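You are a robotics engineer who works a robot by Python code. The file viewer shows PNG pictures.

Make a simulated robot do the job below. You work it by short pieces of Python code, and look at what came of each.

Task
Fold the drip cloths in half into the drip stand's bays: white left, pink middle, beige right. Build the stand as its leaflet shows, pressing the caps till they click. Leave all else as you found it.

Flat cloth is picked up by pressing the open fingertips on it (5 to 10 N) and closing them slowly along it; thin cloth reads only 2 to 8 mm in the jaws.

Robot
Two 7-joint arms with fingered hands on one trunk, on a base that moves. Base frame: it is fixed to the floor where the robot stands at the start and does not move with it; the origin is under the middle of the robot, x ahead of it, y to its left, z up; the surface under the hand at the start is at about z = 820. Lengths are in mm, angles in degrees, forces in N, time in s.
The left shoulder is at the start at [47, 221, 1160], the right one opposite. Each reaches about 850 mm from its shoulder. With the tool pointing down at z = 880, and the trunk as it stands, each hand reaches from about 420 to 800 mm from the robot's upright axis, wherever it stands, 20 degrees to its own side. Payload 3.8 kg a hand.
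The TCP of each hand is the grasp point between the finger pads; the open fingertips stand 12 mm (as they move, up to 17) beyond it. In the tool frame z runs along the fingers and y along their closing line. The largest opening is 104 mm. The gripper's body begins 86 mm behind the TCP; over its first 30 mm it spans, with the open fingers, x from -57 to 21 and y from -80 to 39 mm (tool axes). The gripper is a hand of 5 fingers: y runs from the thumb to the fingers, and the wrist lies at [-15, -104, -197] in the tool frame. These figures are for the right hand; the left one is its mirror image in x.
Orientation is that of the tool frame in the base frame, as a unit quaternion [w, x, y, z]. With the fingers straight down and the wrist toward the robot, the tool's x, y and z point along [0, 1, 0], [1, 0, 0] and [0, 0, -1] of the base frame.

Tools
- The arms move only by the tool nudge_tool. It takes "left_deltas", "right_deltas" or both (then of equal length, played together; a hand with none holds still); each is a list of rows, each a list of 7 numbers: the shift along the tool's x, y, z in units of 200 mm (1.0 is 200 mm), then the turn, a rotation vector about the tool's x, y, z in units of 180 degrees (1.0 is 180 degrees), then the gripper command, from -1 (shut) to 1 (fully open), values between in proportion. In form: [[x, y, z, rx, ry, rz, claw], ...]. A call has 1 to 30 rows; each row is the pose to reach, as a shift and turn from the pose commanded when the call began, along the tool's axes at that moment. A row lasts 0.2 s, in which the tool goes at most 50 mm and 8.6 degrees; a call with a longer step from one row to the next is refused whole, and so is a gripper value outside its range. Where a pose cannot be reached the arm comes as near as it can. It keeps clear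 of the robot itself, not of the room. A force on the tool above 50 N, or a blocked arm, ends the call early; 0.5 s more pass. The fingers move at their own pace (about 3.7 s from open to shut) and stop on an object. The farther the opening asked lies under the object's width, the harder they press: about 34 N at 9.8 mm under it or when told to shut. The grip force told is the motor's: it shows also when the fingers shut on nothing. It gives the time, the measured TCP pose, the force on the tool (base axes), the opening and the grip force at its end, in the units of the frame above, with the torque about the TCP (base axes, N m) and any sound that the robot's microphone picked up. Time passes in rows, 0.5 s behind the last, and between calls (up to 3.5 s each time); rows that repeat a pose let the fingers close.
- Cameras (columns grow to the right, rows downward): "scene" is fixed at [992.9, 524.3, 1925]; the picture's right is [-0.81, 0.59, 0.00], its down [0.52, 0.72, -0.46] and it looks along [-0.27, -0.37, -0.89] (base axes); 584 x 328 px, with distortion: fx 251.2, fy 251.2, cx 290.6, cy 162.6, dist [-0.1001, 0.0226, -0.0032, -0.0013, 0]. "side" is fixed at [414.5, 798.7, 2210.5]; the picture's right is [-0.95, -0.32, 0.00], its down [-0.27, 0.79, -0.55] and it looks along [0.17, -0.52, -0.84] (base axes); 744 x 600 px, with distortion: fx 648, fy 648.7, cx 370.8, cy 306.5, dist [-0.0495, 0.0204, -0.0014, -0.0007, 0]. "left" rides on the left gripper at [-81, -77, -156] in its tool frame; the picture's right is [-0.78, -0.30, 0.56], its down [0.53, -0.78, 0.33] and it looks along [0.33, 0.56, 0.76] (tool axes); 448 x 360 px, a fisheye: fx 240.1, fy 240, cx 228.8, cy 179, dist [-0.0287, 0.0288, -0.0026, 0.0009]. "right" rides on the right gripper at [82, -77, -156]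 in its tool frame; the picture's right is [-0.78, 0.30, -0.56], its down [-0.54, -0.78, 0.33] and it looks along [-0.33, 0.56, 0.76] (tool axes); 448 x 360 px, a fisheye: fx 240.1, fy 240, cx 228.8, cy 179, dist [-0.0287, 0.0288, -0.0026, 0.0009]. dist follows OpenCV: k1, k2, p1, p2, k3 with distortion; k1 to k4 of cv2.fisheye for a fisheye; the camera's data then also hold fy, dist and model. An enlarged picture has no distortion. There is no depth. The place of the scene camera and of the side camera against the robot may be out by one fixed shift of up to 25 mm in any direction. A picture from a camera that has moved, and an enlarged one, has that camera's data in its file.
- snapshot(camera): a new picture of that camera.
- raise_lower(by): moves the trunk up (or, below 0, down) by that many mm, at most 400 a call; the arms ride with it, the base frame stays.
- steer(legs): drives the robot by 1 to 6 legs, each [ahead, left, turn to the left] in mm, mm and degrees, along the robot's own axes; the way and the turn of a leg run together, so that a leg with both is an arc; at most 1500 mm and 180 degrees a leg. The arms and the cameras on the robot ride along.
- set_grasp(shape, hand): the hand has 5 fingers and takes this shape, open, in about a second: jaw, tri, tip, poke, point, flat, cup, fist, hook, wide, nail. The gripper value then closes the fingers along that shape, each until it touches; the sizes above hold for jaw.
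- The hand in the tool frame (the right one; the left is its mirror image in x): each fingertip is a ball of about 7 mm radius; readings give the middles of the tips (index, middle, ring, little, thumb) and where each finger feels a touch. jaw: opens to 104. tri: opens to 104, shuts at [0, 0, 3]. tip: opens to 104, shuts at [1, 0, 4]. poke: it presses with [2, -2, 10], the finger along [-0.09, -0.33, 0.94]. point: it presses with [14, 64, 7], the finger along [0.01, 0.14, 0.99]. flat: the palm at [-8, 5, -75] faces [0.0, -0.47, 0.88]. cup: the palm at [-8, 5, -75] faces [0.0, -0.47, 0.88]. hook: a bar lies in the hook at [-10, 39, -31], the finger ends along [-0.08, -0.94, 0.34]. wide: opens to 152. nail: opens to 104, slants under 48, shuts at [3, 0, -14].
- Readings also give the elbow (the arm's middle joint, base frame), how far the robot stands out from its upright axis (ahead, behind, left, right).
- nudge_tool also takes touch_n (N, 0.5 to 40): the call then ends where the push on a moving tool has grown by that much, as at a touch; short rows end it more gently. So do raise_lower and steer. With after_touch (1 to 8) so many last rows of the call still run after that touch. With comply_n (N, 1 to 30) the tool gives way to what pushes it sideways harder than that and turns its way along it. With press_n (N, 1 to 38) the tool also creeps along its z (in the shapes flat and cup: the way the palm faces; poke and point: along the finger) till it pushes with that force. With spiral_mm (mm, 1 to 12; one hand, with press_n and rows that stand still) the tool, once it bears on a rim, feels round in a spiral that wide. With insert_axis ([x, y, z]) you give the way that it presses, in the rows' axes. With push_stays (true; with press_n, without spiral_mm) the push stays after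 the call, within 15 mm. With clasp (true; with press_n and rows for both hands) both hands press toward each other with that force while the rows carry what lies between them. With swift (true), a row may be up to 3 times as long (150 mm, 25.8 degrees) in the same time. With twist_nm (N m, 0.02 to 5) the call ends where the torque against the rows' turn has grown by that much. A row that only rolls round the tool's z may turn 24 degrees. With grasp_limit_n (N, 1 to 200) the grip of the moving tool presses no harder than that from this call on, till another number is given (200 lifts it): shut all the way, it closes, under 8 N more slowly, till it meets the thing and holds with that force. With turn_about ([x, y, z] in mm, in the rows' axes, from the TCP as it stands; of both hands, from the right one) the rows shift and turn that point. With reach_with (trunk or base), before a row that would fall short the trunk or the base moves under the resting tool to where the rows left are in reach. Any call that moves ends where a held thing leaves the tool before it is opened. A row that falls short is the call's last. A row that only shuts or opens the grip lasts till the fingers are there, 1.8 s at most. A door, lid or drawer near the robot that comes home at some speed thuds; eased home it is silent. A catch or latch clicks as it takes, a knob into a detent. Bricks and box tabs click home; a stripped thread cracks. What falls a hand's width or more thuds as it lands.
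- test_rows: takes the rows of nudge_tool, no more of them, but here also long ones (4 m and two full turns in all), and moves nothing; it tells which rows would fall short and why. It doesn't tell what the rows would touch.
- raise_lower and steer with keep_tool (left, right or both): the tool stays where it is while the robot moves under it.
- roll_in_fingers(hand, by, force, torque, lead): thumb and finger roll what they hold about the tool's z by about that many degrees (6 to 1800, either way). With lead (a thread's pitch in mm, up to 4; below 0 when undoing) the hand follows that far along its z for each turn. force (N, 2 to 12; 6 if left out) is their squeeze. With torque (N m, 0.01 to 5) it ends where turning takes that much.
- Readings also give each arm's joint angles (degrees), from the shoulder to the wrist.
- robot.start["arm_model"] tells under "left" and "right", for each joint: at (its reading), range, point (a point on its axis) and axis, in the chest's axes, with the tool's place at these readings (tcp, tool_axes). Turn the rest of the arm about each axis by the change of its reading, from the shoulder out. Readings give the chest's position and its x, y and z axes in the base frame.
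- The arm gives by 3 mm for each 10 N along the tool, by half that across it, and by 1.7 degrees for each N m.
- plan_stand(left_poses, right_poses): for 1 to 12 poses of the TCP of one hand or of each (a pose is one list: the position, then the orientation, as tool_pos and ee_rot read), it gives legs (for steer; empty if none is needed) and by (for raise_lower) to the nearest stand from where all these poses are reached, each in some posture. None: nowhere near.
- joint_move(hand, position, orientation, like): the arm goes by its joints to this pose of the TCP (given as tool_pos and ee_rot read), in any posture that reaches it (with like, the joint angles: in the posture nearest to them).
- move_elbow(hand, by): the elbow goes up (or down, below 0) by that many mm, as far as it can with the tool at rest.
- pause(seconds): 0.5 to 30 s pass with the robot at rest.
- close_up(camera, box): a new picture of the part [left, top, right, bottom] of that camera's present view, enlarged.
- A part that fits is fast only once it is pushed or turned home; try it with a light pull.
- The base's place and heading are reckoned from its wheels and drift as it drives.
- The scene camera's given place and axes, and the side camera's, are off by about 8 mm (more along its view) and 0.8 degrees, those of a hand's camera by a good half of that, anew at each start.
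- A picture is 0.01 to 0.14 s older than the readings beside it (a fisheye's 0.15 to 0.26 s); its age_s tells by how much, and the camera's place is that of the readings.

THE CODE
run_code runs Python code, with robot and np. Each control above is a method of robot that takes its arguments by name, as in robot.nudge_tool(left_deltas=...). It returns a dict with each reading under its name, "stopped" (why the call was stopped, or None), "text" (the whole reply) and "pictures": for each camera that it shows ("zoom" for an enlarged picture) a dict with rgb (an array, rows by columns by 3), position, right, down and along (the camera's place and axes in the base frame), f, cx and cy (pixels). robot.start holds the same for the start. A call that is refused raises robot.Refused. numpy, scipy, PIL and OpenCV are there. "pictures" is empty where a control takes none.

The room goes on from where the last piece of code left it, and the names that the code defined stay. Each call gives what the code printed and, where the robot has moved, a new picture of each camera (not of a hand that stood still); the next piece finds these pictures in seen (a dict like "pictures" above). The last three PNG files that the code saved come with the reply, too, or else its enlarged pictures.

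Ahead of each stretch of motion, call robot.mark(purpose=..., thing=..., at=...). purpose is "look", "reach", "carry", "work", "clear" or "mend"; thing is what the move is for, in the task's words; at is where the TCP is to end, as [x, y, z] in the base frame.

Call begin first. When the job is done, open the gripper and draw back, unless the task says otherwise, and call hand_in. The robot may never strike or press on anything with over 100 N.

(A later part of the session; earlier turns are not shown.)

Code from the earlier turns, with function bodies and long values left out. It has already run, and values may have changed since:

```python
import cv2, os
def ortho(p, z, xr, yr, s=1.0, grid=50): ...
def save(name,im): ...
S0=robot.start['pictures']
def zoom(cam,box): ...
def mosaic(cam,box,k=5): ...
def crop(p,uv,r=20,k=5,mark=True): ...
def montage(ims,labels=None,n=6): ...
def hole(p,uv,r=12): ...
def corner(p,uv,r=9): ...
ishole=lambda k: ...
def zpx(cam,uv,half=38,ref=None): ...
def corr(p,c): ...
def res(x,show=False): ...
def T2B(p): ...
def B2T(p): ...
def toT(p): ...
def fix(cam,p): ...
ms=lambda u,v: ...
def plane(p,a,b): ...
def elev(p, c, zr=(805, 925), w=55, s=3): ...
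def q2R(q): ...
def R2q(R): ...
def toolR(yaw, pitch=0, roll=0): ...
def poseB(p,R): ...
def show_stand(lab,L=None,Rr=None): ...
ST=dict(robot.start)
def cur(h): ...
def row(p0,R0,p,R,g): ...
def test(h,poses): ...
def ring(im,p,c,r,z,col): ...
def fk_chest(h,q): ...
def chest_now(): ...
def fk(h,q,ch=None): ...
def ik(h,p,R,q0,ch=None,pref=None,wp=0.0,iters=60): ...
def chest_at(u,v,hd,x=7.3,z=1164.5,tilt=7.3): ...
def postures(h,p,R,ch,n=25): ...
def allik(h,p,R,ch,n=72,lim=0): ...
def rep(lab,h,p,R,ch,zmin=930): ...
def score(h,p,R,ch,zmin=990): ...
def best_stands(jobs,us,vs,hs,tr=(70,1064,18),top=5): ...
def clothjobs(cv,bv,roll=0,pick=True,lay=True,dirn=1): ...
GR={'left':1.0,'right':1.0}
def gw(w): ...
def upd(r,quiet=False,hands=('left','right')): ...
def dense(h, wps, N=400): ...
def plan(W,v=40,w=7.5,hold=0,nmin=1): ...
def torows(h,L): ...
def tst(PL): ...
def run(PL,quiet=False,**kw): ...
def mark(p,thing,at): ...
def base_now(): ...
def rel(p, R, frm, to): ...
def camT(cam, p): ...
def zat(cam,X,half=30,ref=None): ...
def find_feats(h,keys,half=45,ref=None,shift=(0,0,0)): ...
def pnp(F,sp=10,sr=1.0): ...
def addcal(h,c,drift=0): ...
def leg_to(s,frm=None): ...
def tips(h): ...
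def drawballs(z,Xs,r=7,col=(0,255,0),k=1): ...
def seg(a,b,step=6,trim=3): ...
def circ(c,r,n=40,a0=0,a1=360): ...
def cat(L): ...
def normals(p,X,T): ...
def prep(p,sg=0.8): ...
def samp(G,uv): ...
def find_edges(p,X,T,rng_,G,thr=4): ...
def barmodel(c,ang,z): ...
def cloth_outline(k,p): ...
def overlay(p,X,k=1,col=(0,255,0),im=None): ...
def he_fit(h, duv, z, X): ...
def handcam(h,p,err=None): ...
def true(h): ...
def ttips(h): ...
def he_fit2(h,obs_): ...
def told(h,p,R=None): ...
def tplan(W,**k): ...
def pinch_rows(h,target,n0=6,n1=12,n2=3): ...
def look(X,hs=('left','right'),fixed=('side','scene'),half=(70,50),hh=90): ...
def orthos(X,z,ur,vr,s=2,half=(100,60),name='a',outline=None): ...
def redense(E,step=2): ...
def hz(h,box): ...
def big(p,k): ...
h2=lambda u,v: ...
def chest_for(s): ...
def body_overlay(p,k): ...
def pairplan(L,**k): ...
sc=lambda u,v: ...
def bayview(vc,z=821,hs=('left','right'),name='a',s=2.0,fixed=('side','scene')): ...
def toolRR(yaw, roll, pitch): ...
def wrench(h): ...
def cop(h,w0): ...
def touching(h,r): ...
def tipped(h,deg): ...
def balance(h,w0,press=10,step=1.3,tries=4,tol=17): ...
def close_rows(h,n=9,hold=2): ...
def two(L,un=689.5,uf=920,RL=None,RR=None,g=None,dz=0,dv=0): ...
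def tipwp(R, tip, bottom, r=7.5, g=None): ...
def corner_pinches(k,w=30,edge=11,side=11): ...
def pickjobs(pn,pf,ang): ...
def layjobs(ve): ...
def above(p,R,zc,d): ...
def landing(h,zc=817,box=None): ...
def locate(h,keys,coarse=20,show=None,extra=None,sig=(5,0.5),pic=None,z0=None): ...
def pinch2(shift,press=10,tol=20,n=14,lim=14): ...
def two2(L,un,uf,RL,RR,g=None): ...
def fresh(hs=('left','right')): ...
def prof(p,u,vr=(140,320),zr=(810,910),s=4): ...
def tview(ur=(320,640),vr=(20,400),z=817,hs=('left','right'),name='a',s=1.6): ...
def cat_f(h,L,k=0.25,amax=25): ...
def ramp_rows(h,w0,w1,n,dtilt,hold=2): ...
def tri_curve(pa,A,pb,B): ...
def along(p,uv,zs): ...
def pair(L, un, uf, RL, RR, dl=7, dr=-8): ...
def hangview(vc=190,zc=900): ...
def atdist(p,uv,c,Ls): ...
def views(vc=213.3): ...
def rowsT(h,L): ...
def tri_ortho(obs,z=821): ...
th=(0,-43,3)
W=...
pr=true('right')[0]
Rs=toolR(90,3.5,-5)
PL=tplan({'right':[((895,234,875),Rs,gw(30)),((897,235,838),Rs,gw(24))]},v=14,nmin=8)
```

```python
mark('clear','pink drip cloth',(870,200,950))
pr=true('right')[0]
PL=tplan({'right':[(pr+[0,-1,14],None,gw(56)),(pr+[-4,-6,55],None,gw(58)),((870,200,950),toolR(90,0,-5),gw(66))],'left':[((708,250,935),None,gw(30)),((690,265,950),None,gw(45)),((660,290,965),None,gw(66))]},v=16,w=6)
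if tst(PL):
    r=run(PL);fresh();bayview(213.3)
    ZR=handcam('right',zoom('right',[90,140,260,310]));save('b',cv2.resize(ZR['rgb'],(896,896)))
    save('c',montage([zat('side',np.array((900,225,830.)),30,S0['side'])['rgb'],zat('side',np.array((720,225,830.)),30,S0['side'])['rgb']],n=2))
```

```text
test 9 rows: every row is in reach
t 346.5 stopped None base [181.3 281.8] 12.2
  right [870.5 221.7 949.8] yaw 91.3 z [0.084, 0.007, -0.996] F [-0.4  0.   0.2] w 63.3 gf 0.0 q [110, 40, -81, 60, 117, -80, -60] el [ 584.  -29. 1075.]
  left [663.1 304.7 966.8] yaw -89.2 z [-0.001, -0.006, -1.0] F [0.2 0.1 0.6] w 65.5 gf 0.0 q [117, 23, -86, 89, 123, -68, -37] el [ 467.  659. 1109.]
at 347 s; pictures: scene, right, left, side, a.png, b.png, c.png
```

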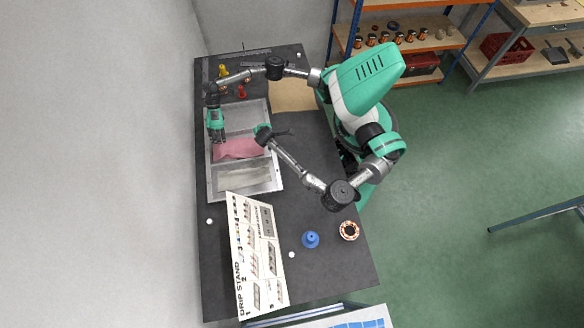

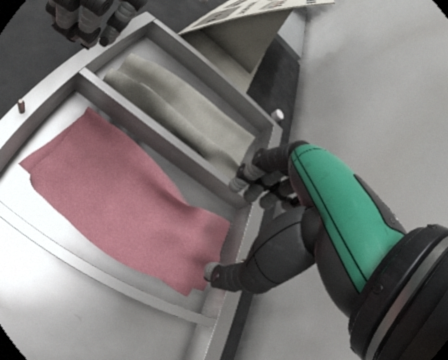

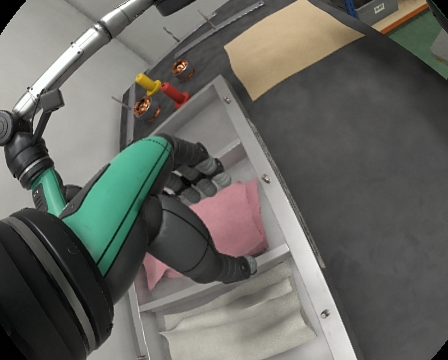

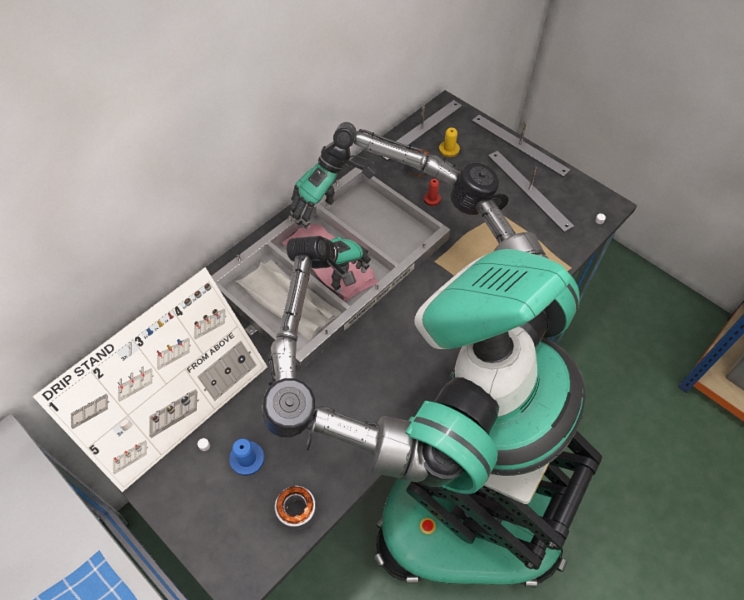

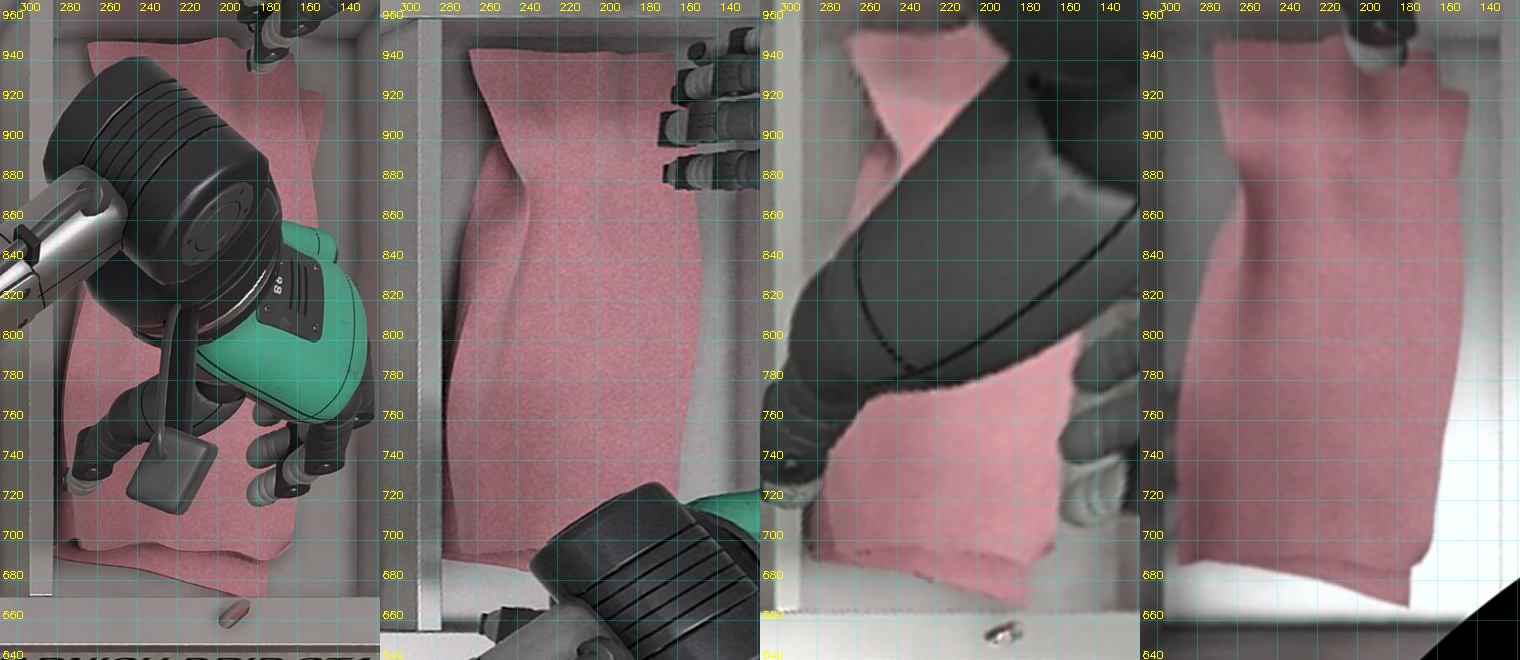

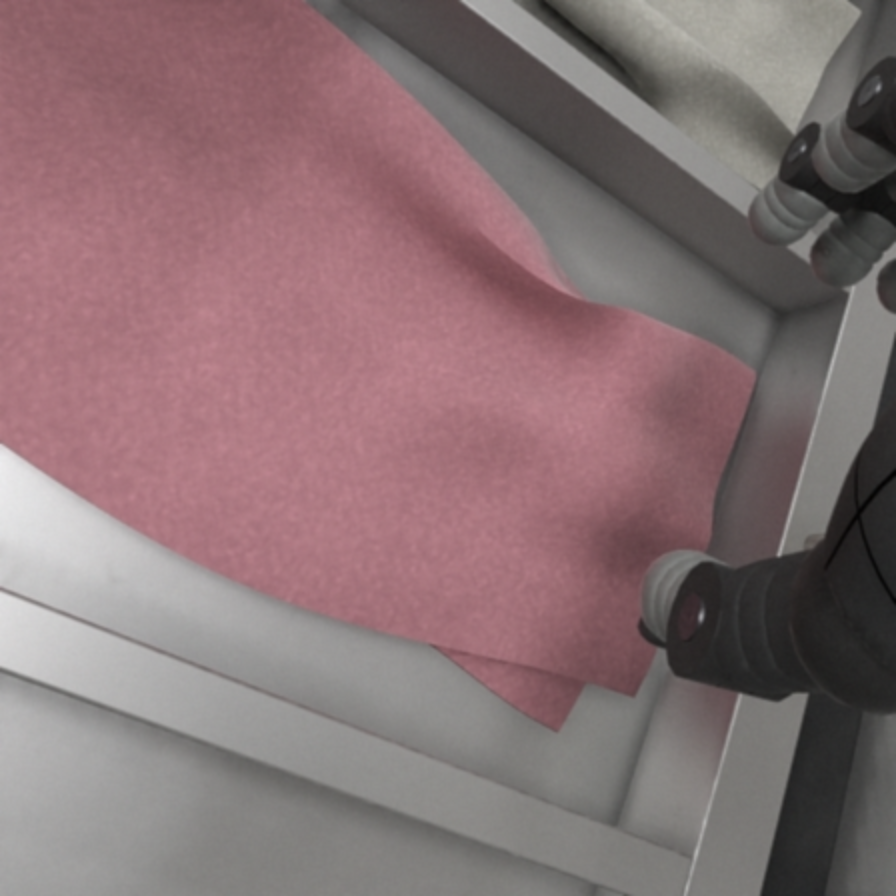

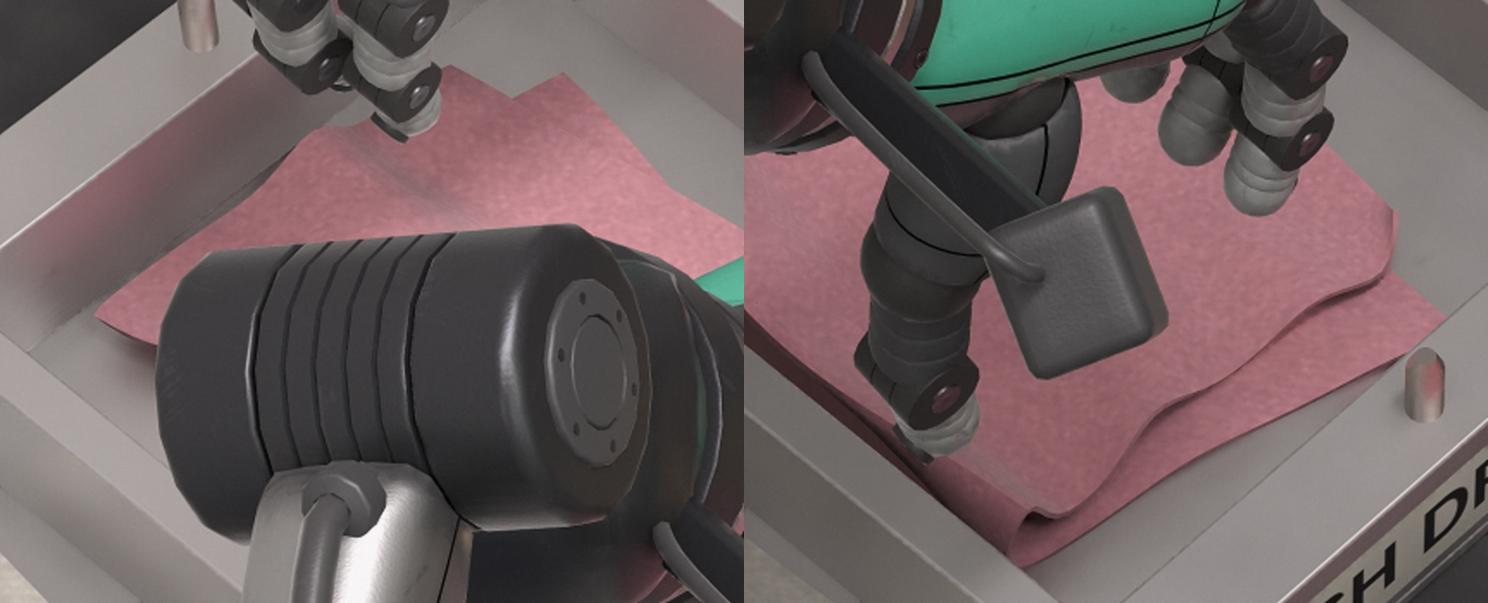

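```python
mark('work','pink drip cloth',(915,153,830))
r=upd(robot.set_grasp(shape='poke',hand='right'),hands=('right',));GR['right']=1.0
print(ST['right_fingertips'])
fresh(('right',));locate('right',['tray'],3)
ZR=handcam('right',zoom('right',[160,255,230,325]));save('b',ortho(ZR,821,(870,960),(125,205),8,10))
```

```text
t 348.1 stopped None base [181.4 281.7] 12.2
  right [870.9 221.8 949.4] yaw 91.3 z [0.084, 0.007, -0.996] F [-0.5 -0.   0.1] w 0.0 gf 0.1 q [110, 40, -81, 60, 117, -80, -60] el [ 584.  -29. 1075.]
[[2.9, 7.1, 5.6], [-8.8, -3.3, -45.3], [-24.8, -8.4, -50.0], [-37.6, -8.8, -56.2], [11.4, 1.6, -38.4]]
right err [ -2.3 -21.4  -2.2] [0.09, 0.0, -1.05] pts 389 / 417 med px 0.31 true [868.6 200.4 947.2]
at 348 s; pictures: scene, right, side, b.png
```

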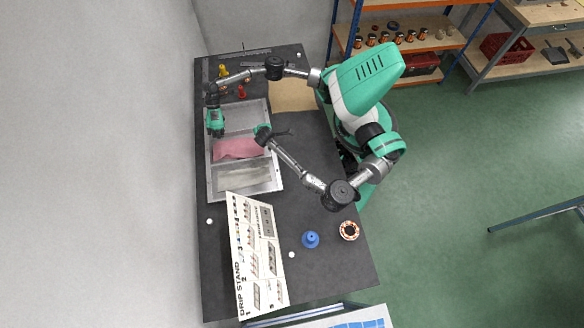

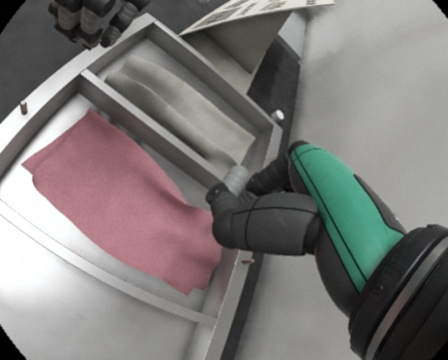

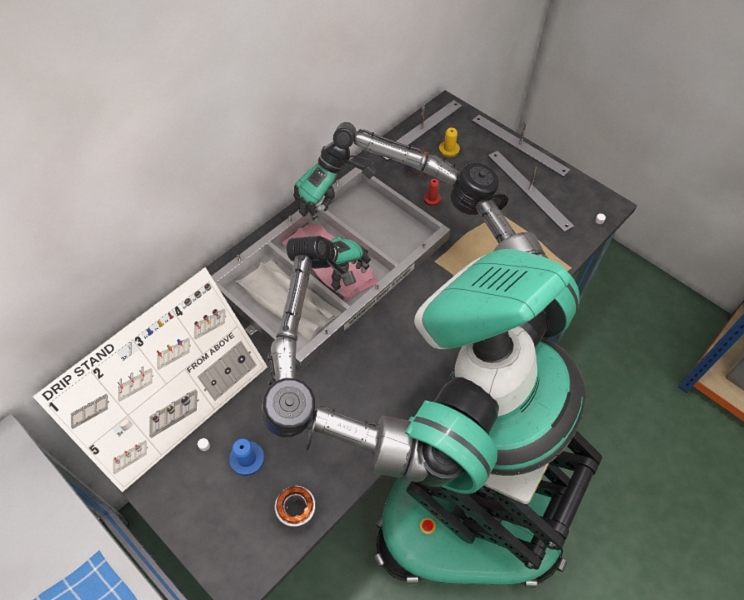

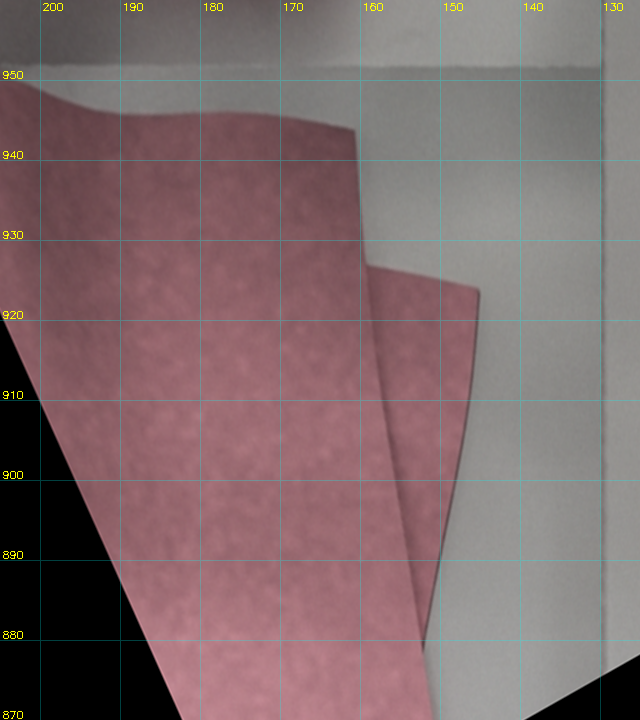

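```python
Rk=toolR(90,0,-18);tipk=np.array(ST['right_fingertips'][0])
PL=tplan({'right':[tipwp(Rk,tipk,(910,156,870)),tipwp(Rk,tipk,(916,151.5,827))]},v=18,w=5)
if tst(PL):
    r=run(PL);fresh(('right',));locate('right',['tray'],3);print(ttips('right'),ST['right_fingertips'][0])
    z=handcam('right',zoom('right',[180,180,280,280]));T_=ttips('right')[[0]];im=drawballs(z,T_,k=1.6);T2=T_.copy();T2[:,2]=821;overlay(z,T2,1.6,(255,0,0),im);save('b',im)
    save('c',zat('side',np.array((915,160,830.)),20,S0['side'])['rgb'])
```

```text
test 9 rows: every row is in reach
t 350.4 stopped None base [181.3 281.8] 12.2
  right [918.9 165.7 842.5] yaw 90.9 z [0.302, 0.001, -0.953] F [-0.4 -0.2  0.8] w 0.0 gf 0.1 q [98, 47, -80, 62, 113, -63, -77] el [ 569.  -61. 1028.]
right err [ -1.2 -23.1  -1.4] [-0.06, 0.16, -1.28] pts 223 / 248 med px 0.27 true [917.7 142.7 841.1]
[[917.3 142.8 837.6]
 [912.  138.9 888.8]
 [925.  136.2 902.4]
 [934.3 133.7 911. ]
 [899.2 139.8 877.9]] [1.4, 0.2, 3.3]
at 350 s; pictures: scene, right, side, b.png, c.png
```

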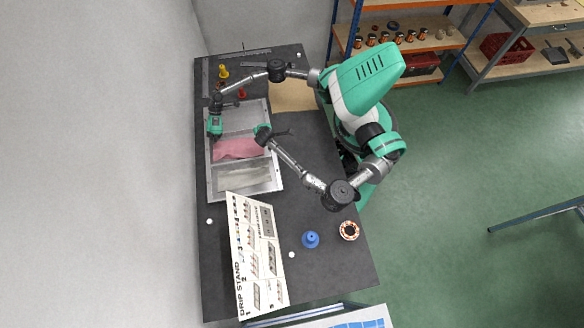

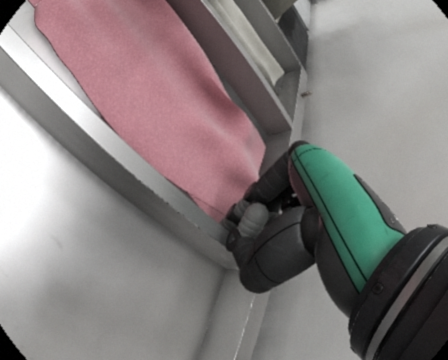

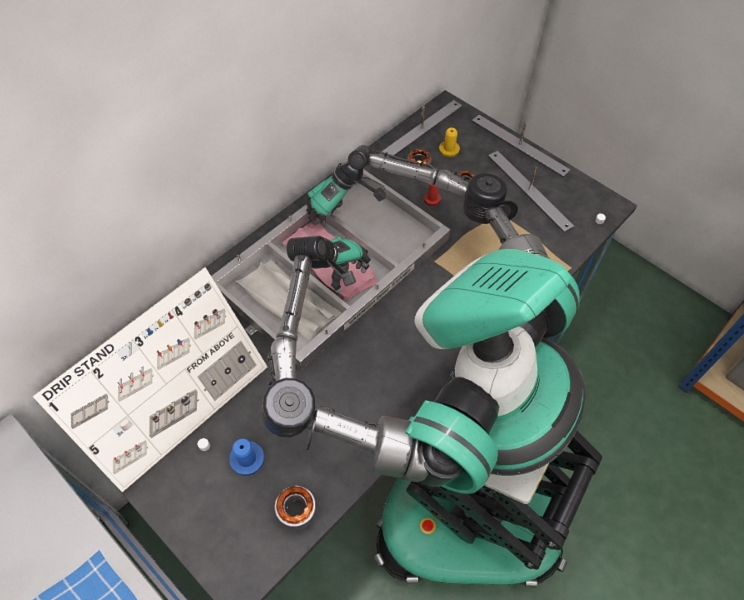

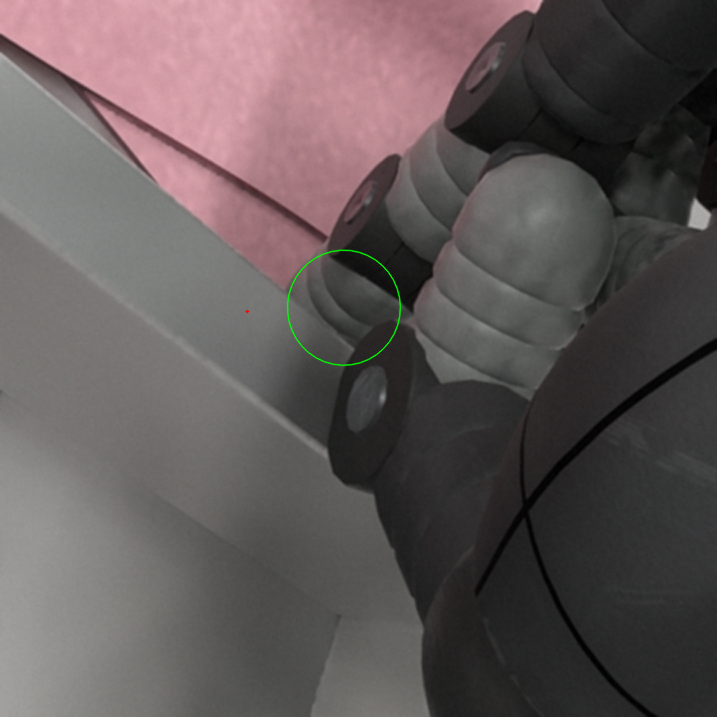

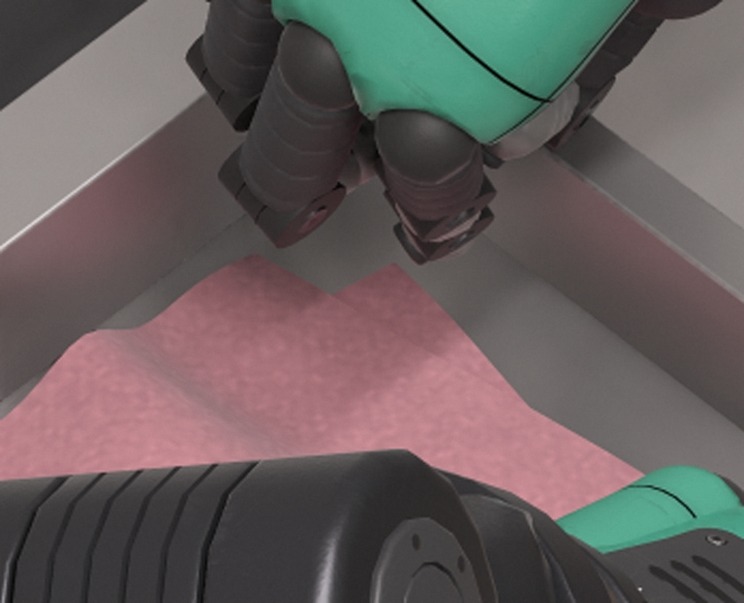

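```python
p,R=cur('right');d=np.array([915.5,151.3,829.0])-ttips('right')[0];g=1.0
L=[(p+d*[0.6,0.7,0.3],R,g),(p+d*[1,1,0.7],R,g),(p+d,R,g)];r=run({'right':L},quiet=True)
p,R=cur('right')
L=[(p,R,g)]*4+[(p+[du,du*0.1,0],R,g) for du in(2,5,9,13,17,21,24,25)]
r=run({'right':L},press_n=4);print(ttips('right')[0]);fresh();bayview(213.3)
save('c',montage([zat('side',np.array((915,170,830.)),24,S0['side'])['rgb'],zat('side',np.array((700,200,830.)),24,S0['side'])['rgb']],n=2))
```

```text
t 354.2 stopped None base [181.4 281.7] 12.2
  right [939.4 178.3 840.5] yaw 90.7 z [0.306, -0.001, -0.952] F [-0.7  0.7  1.6] w 0.0 gf 0.1 q [98, 41, -79, 53, 112, -64, -80] el [ 583.  -31. 1026.]
  >> right_touch: [-, -, -, -, [3.3, -26.2, -20.8]]
[937.1 154.1 835.9]
at 354 s; pictures: scene, right, side, a.png, c.png
```

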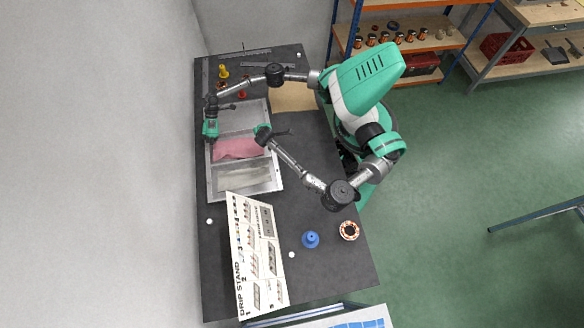

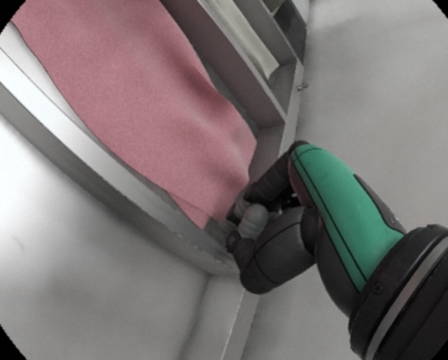

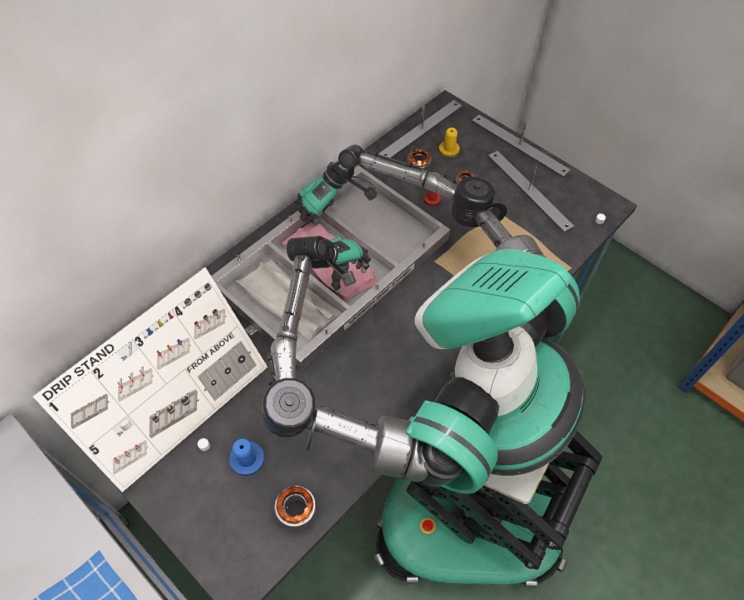

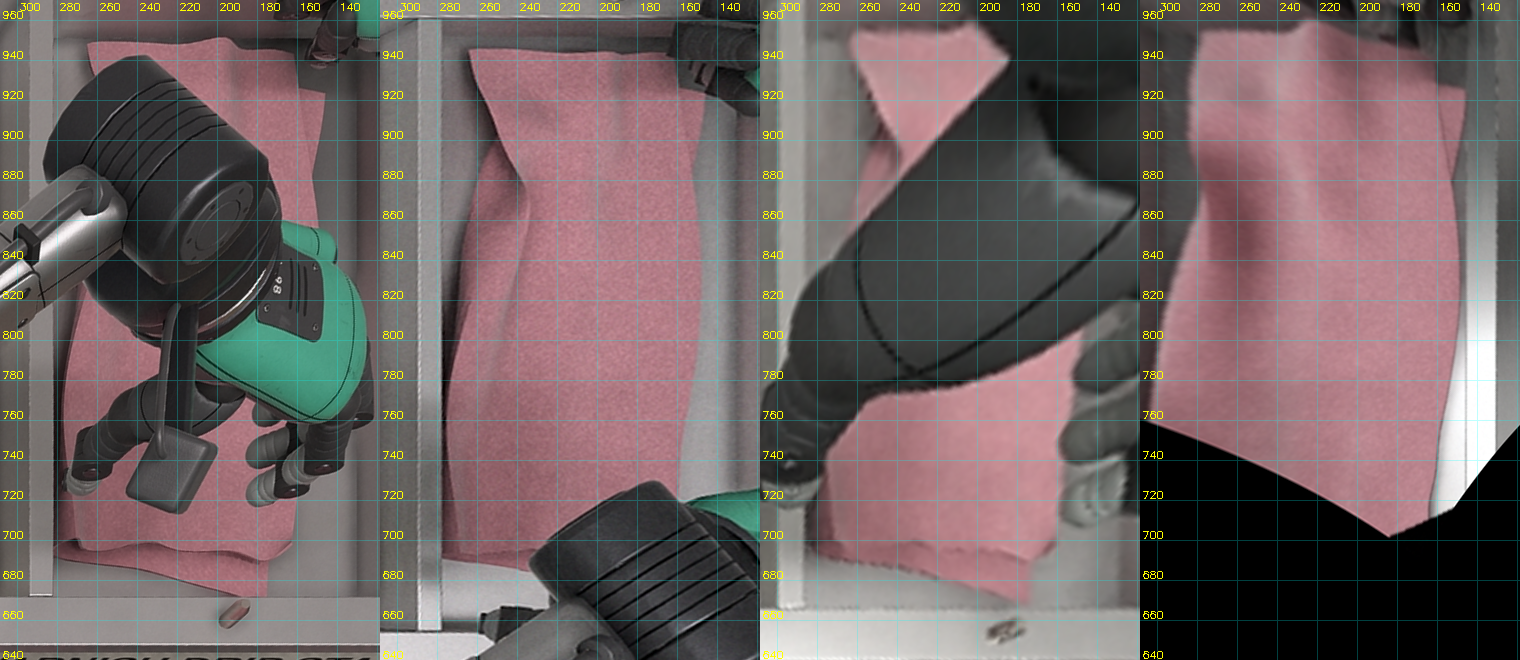

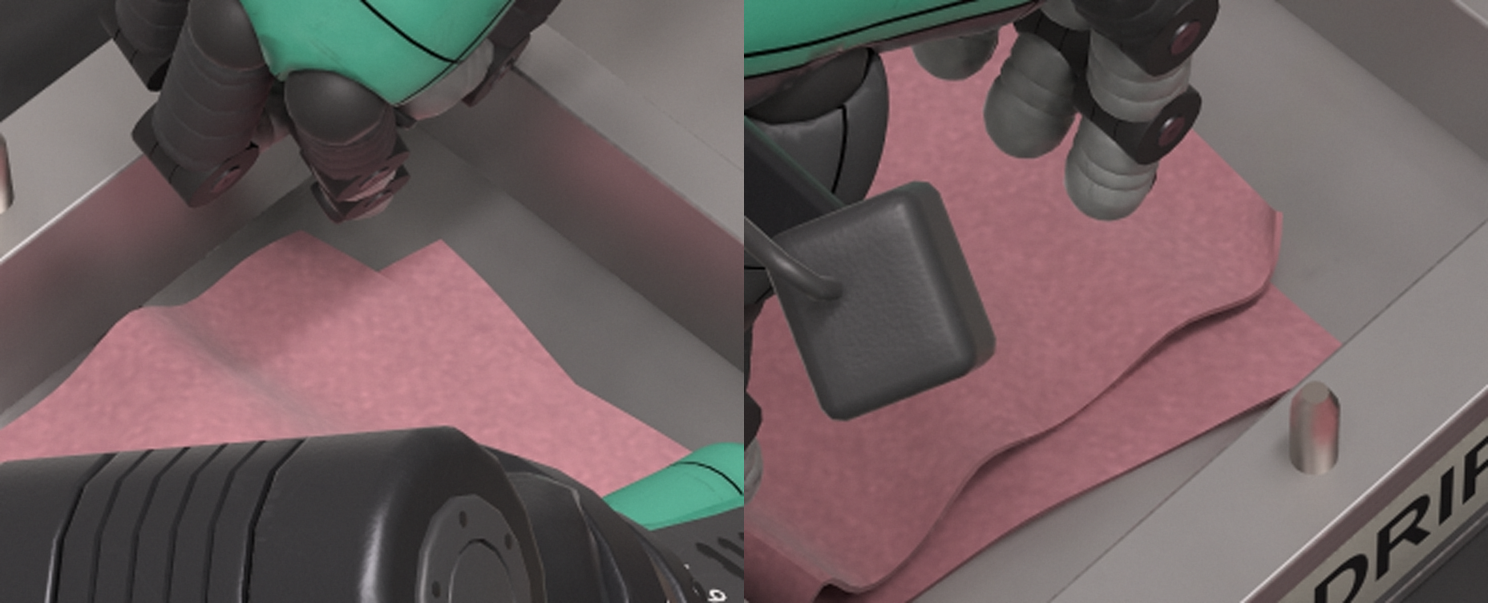

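```python
mark('mend','pink drip cloth',(940,154,831))
Rk=toolR(90,-21,-18);tipk=np.array(ST['right_fingertips'][0]);print(tipk)
PL=tplan({'right':[tipwp(toolR(90,-8,-18),tipk,(928,153,836)),tipwp(Rk,tipk,(915,151.5,828))]},v=10,w=5)
if tst(PL):
    r=run(PL);fresh(('right',));locate('right',['tray'],3);print(ttips('right'),ST['right_fingertips'][0])
    z=handcam('right',zoom('right',[180,180,280,280]));T_=ttips('right')[[0]];im=drawballs(z,T_,k=1.6);T2=T_.copy();T2[:,2]=821;overlay(z,T2,1.6,(255,0,0),im);save('b',im)
    save('c',zat('side',np.array((915,160,830.)),20,S0['side'])['rgb'])
```

```text
[ 2.  -1.1  2.8]
test 6 rows: every row is in reach
t 355.7 stopped None base [181.3 281.8] 12.2
  right [917.8 176.8 838.5] yaw 91.3 z [0.323, -0.33, -0.887] F [ 0.2 -0.2 -0.3] w 0.0 gf 0.0 q [105, 39, -88, 62, 95, -69, -65] el [ 588.  -22. 1049.]
right err [ -1.5 -21.9  -1.3] [0.48, 0.07, -1.49] pts 213 / 224 med px 0.33 true [916.3 154.9 837.2]
[[915.2 152.7 834.5]
 [909.9 167.7 883.1]
 [922.7 170.  897. ]
 [931.9 170.6 906.1]
 [897.4 165.1 873.2]] [2.0, -1.1, 2.8]
at 356 s; pictures: scene, right, side, b.png, c.png
```

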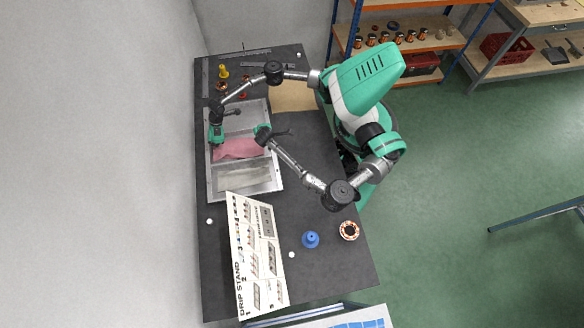

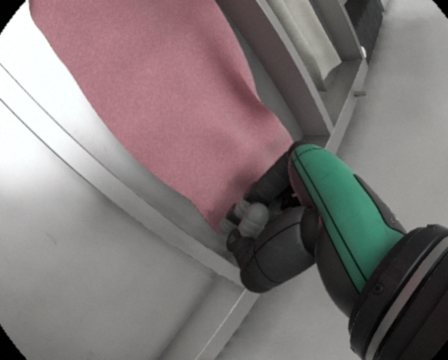

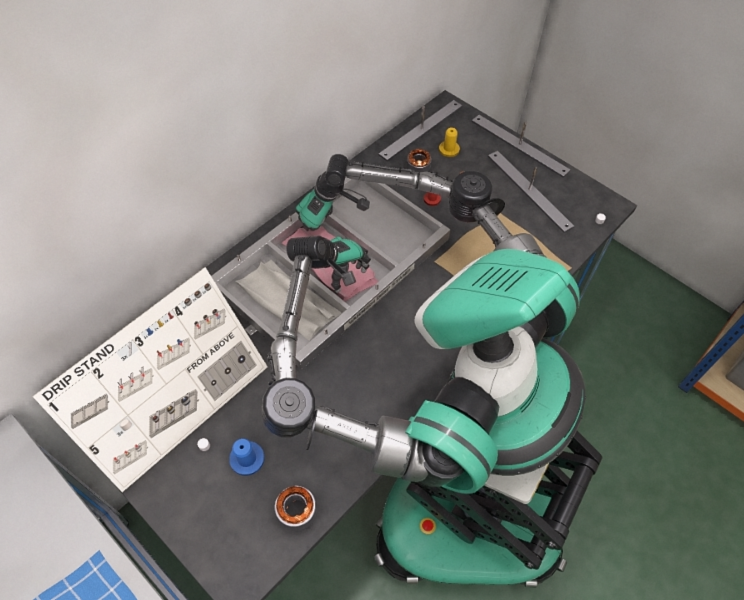

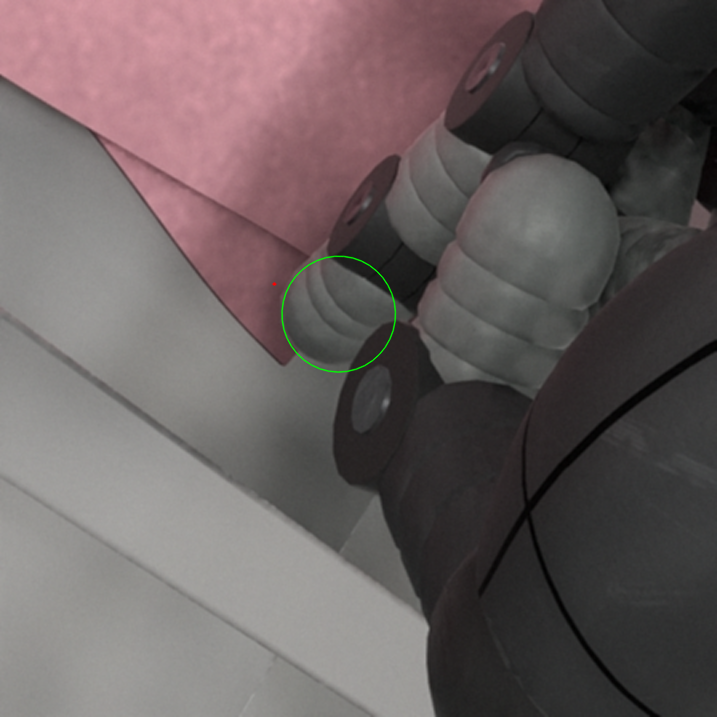

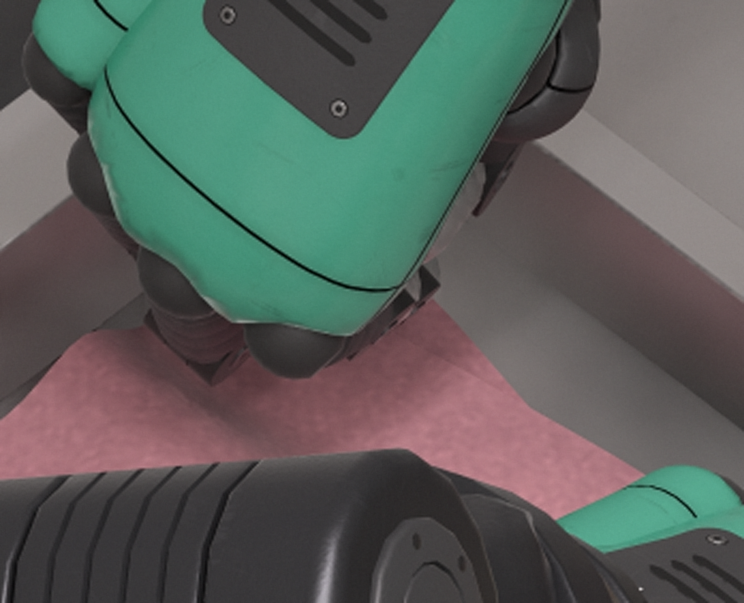

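```python
p,R=cur('right');g=1.0;d=np.array([0,-0.7,-5.8])
L=[(p+d*0.6,R,g),(p+d,R,g)];r=run({'right':L},quiet=True)
p,R=cur('right')
L=[(p,R,g)]*4+[(p+[du,du*0.1,0],R,g) for du in(2,5,9,13,17,21,24,25)]
r=run({'right':L},press_n=4);print(ttips('right')[0]);fresh();bayview(213.3)
save('c',montage([zat('side',np.array((915,170,830.)),24,S0['side'])['rgb'],zat('side',np.array((700,200,830.)),24,S0['side'])['rgb']],n=2))
```

```text
t 359.5 stopped None base [181.3 281.8] 12.2
  right [942.6 179.1 834.7] yaw 91.3 z [0.325, -0.324, -0.889] F [-1.9  0.   5.3] w 0.0 gf 0.1 q [104, 33, -87, 50, 96, -70, -72] el [ 596.    8. 1045.]
  >> right_touch: [[3.5, 6.3, 11.9], -, [-28.0, 27.5, -27.8], -, -]
[940.7 157.7 828.3]
at 359 s; pictures: scene, right, side, a.png, c.png
```

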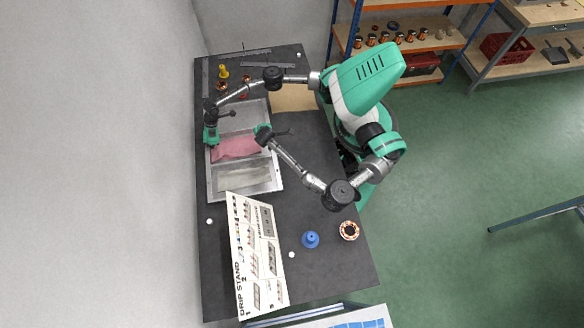

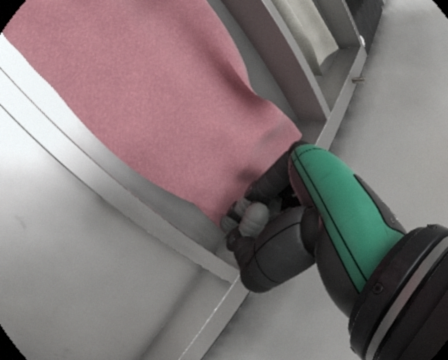

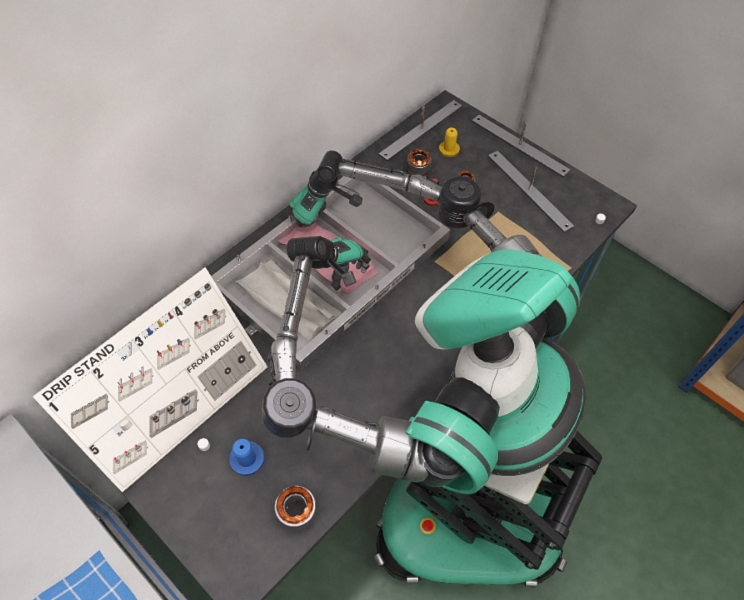

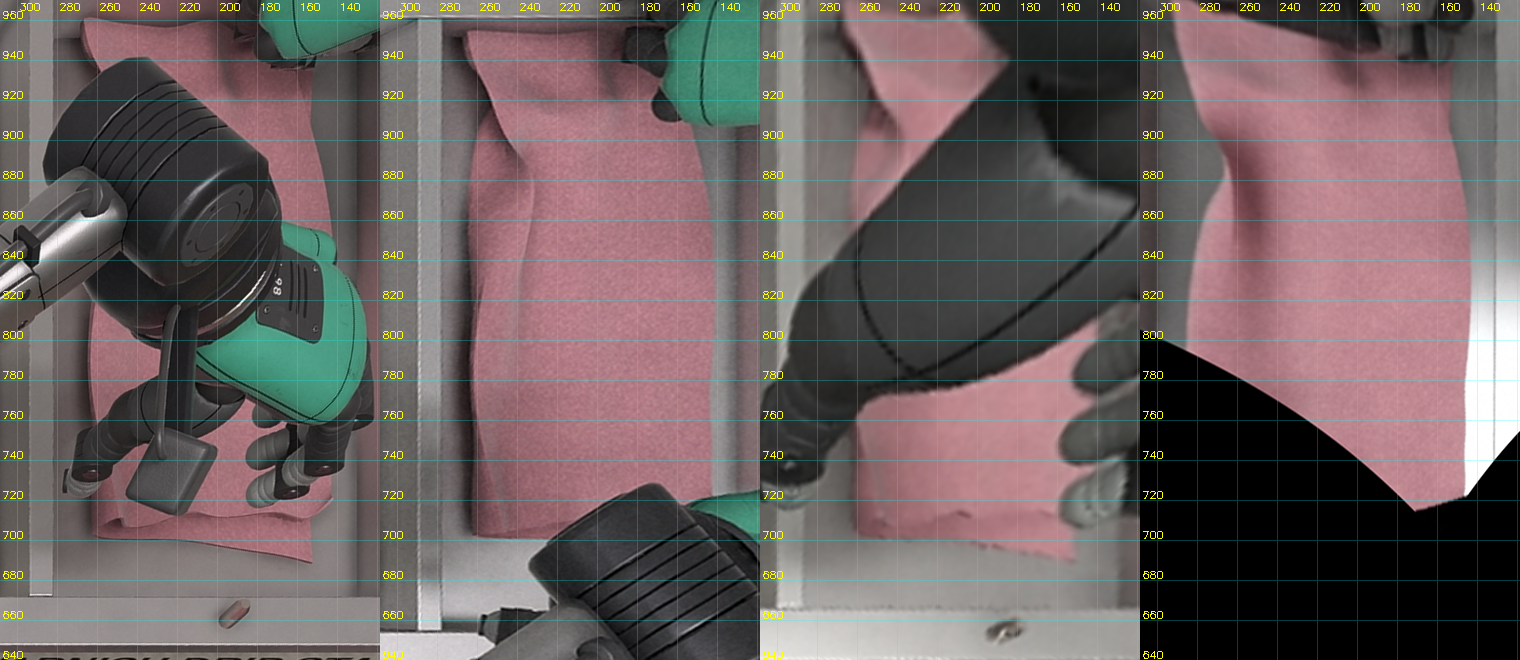

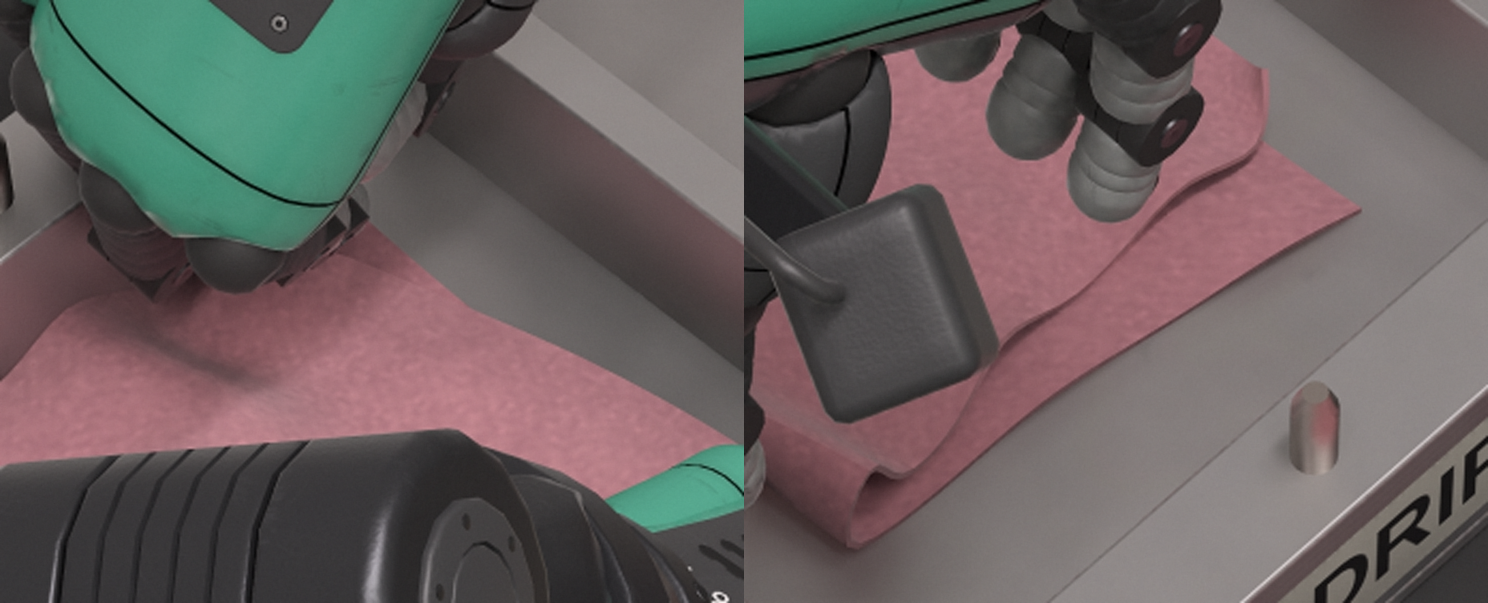

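```python
mark('work','pink drip cloth',(722,209,840))
locate('left',['tray','b'],4)
Rl=toolR(-90,-13);tipl=(-6,40,4)
PL=tplan({'left':[tipwp(Rl,tipl,(735,175,870),g=gw(66)),tipwp(Rl,tipl,(742,168,829),g=gw(66))]},v=18,w=5)
if tst(PL):
    r=run(PL);print(ttips('left'))
    tb=ttips('right')[0];Rk2=toolR(90,-19,-25)
    P=tplan({'right':[(tb+[-3,0,0]-Rk2@np.array(ST['right_fingertips'][0]),Rk2,None)]},v=2,w=2,hold=3)
    r=run(P,press_n=5,push_stays=True);print(ttips('right')[0])
    fresh();bayview(213.3)
```

```text
left err [ -2.6 -13.3  -0.7] [0.15, 0.11, -0.48] pts 430 / 463 med px 0.15 true [659.8 291.4 966. ]
test 12 rows: every row is in reach
t 363.0 stopped None base [181.3 281.8] 12.2
  left [751.7 219.4 850.2] yaw -89.7 z [0.001, 0.224, -0.975] F [0.3 0.  0.4] w 65.5 gf 0.0 q [109, -12, -94, 44, 114, -73, -48] el [ 510.  484. 1066.]
  >> right_touch: [-, -, [-28.7, 27.1, -27.5], -, -]
[[743.  168.2 837.7]
 [759.4 168.2 836.4]
 [776.7 166.1 840. ]
 [791.3 161.7 851.9]
 [749.1 246.7 856.4]]
t 365.0 stopped None base [181.3 281.8] 12.2
  right [941.4 176.4 832.9] yaw 91.6 z [0.427, -0.299, -0.854] F [-0.9 -0.1  4.8] w 0.0 gf 0.0 q [103, 39, -87, 61, 93, -64, -70] el [ 588.  -23. 1040.]
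  >> right_touch: [[4.7, 2.8, 10.8], -, [-29.6, 26.2, -28.6], -, -]
[939.  151.7 828.1]
at 365 s; pictures: scene, right, left, side, a.png
```

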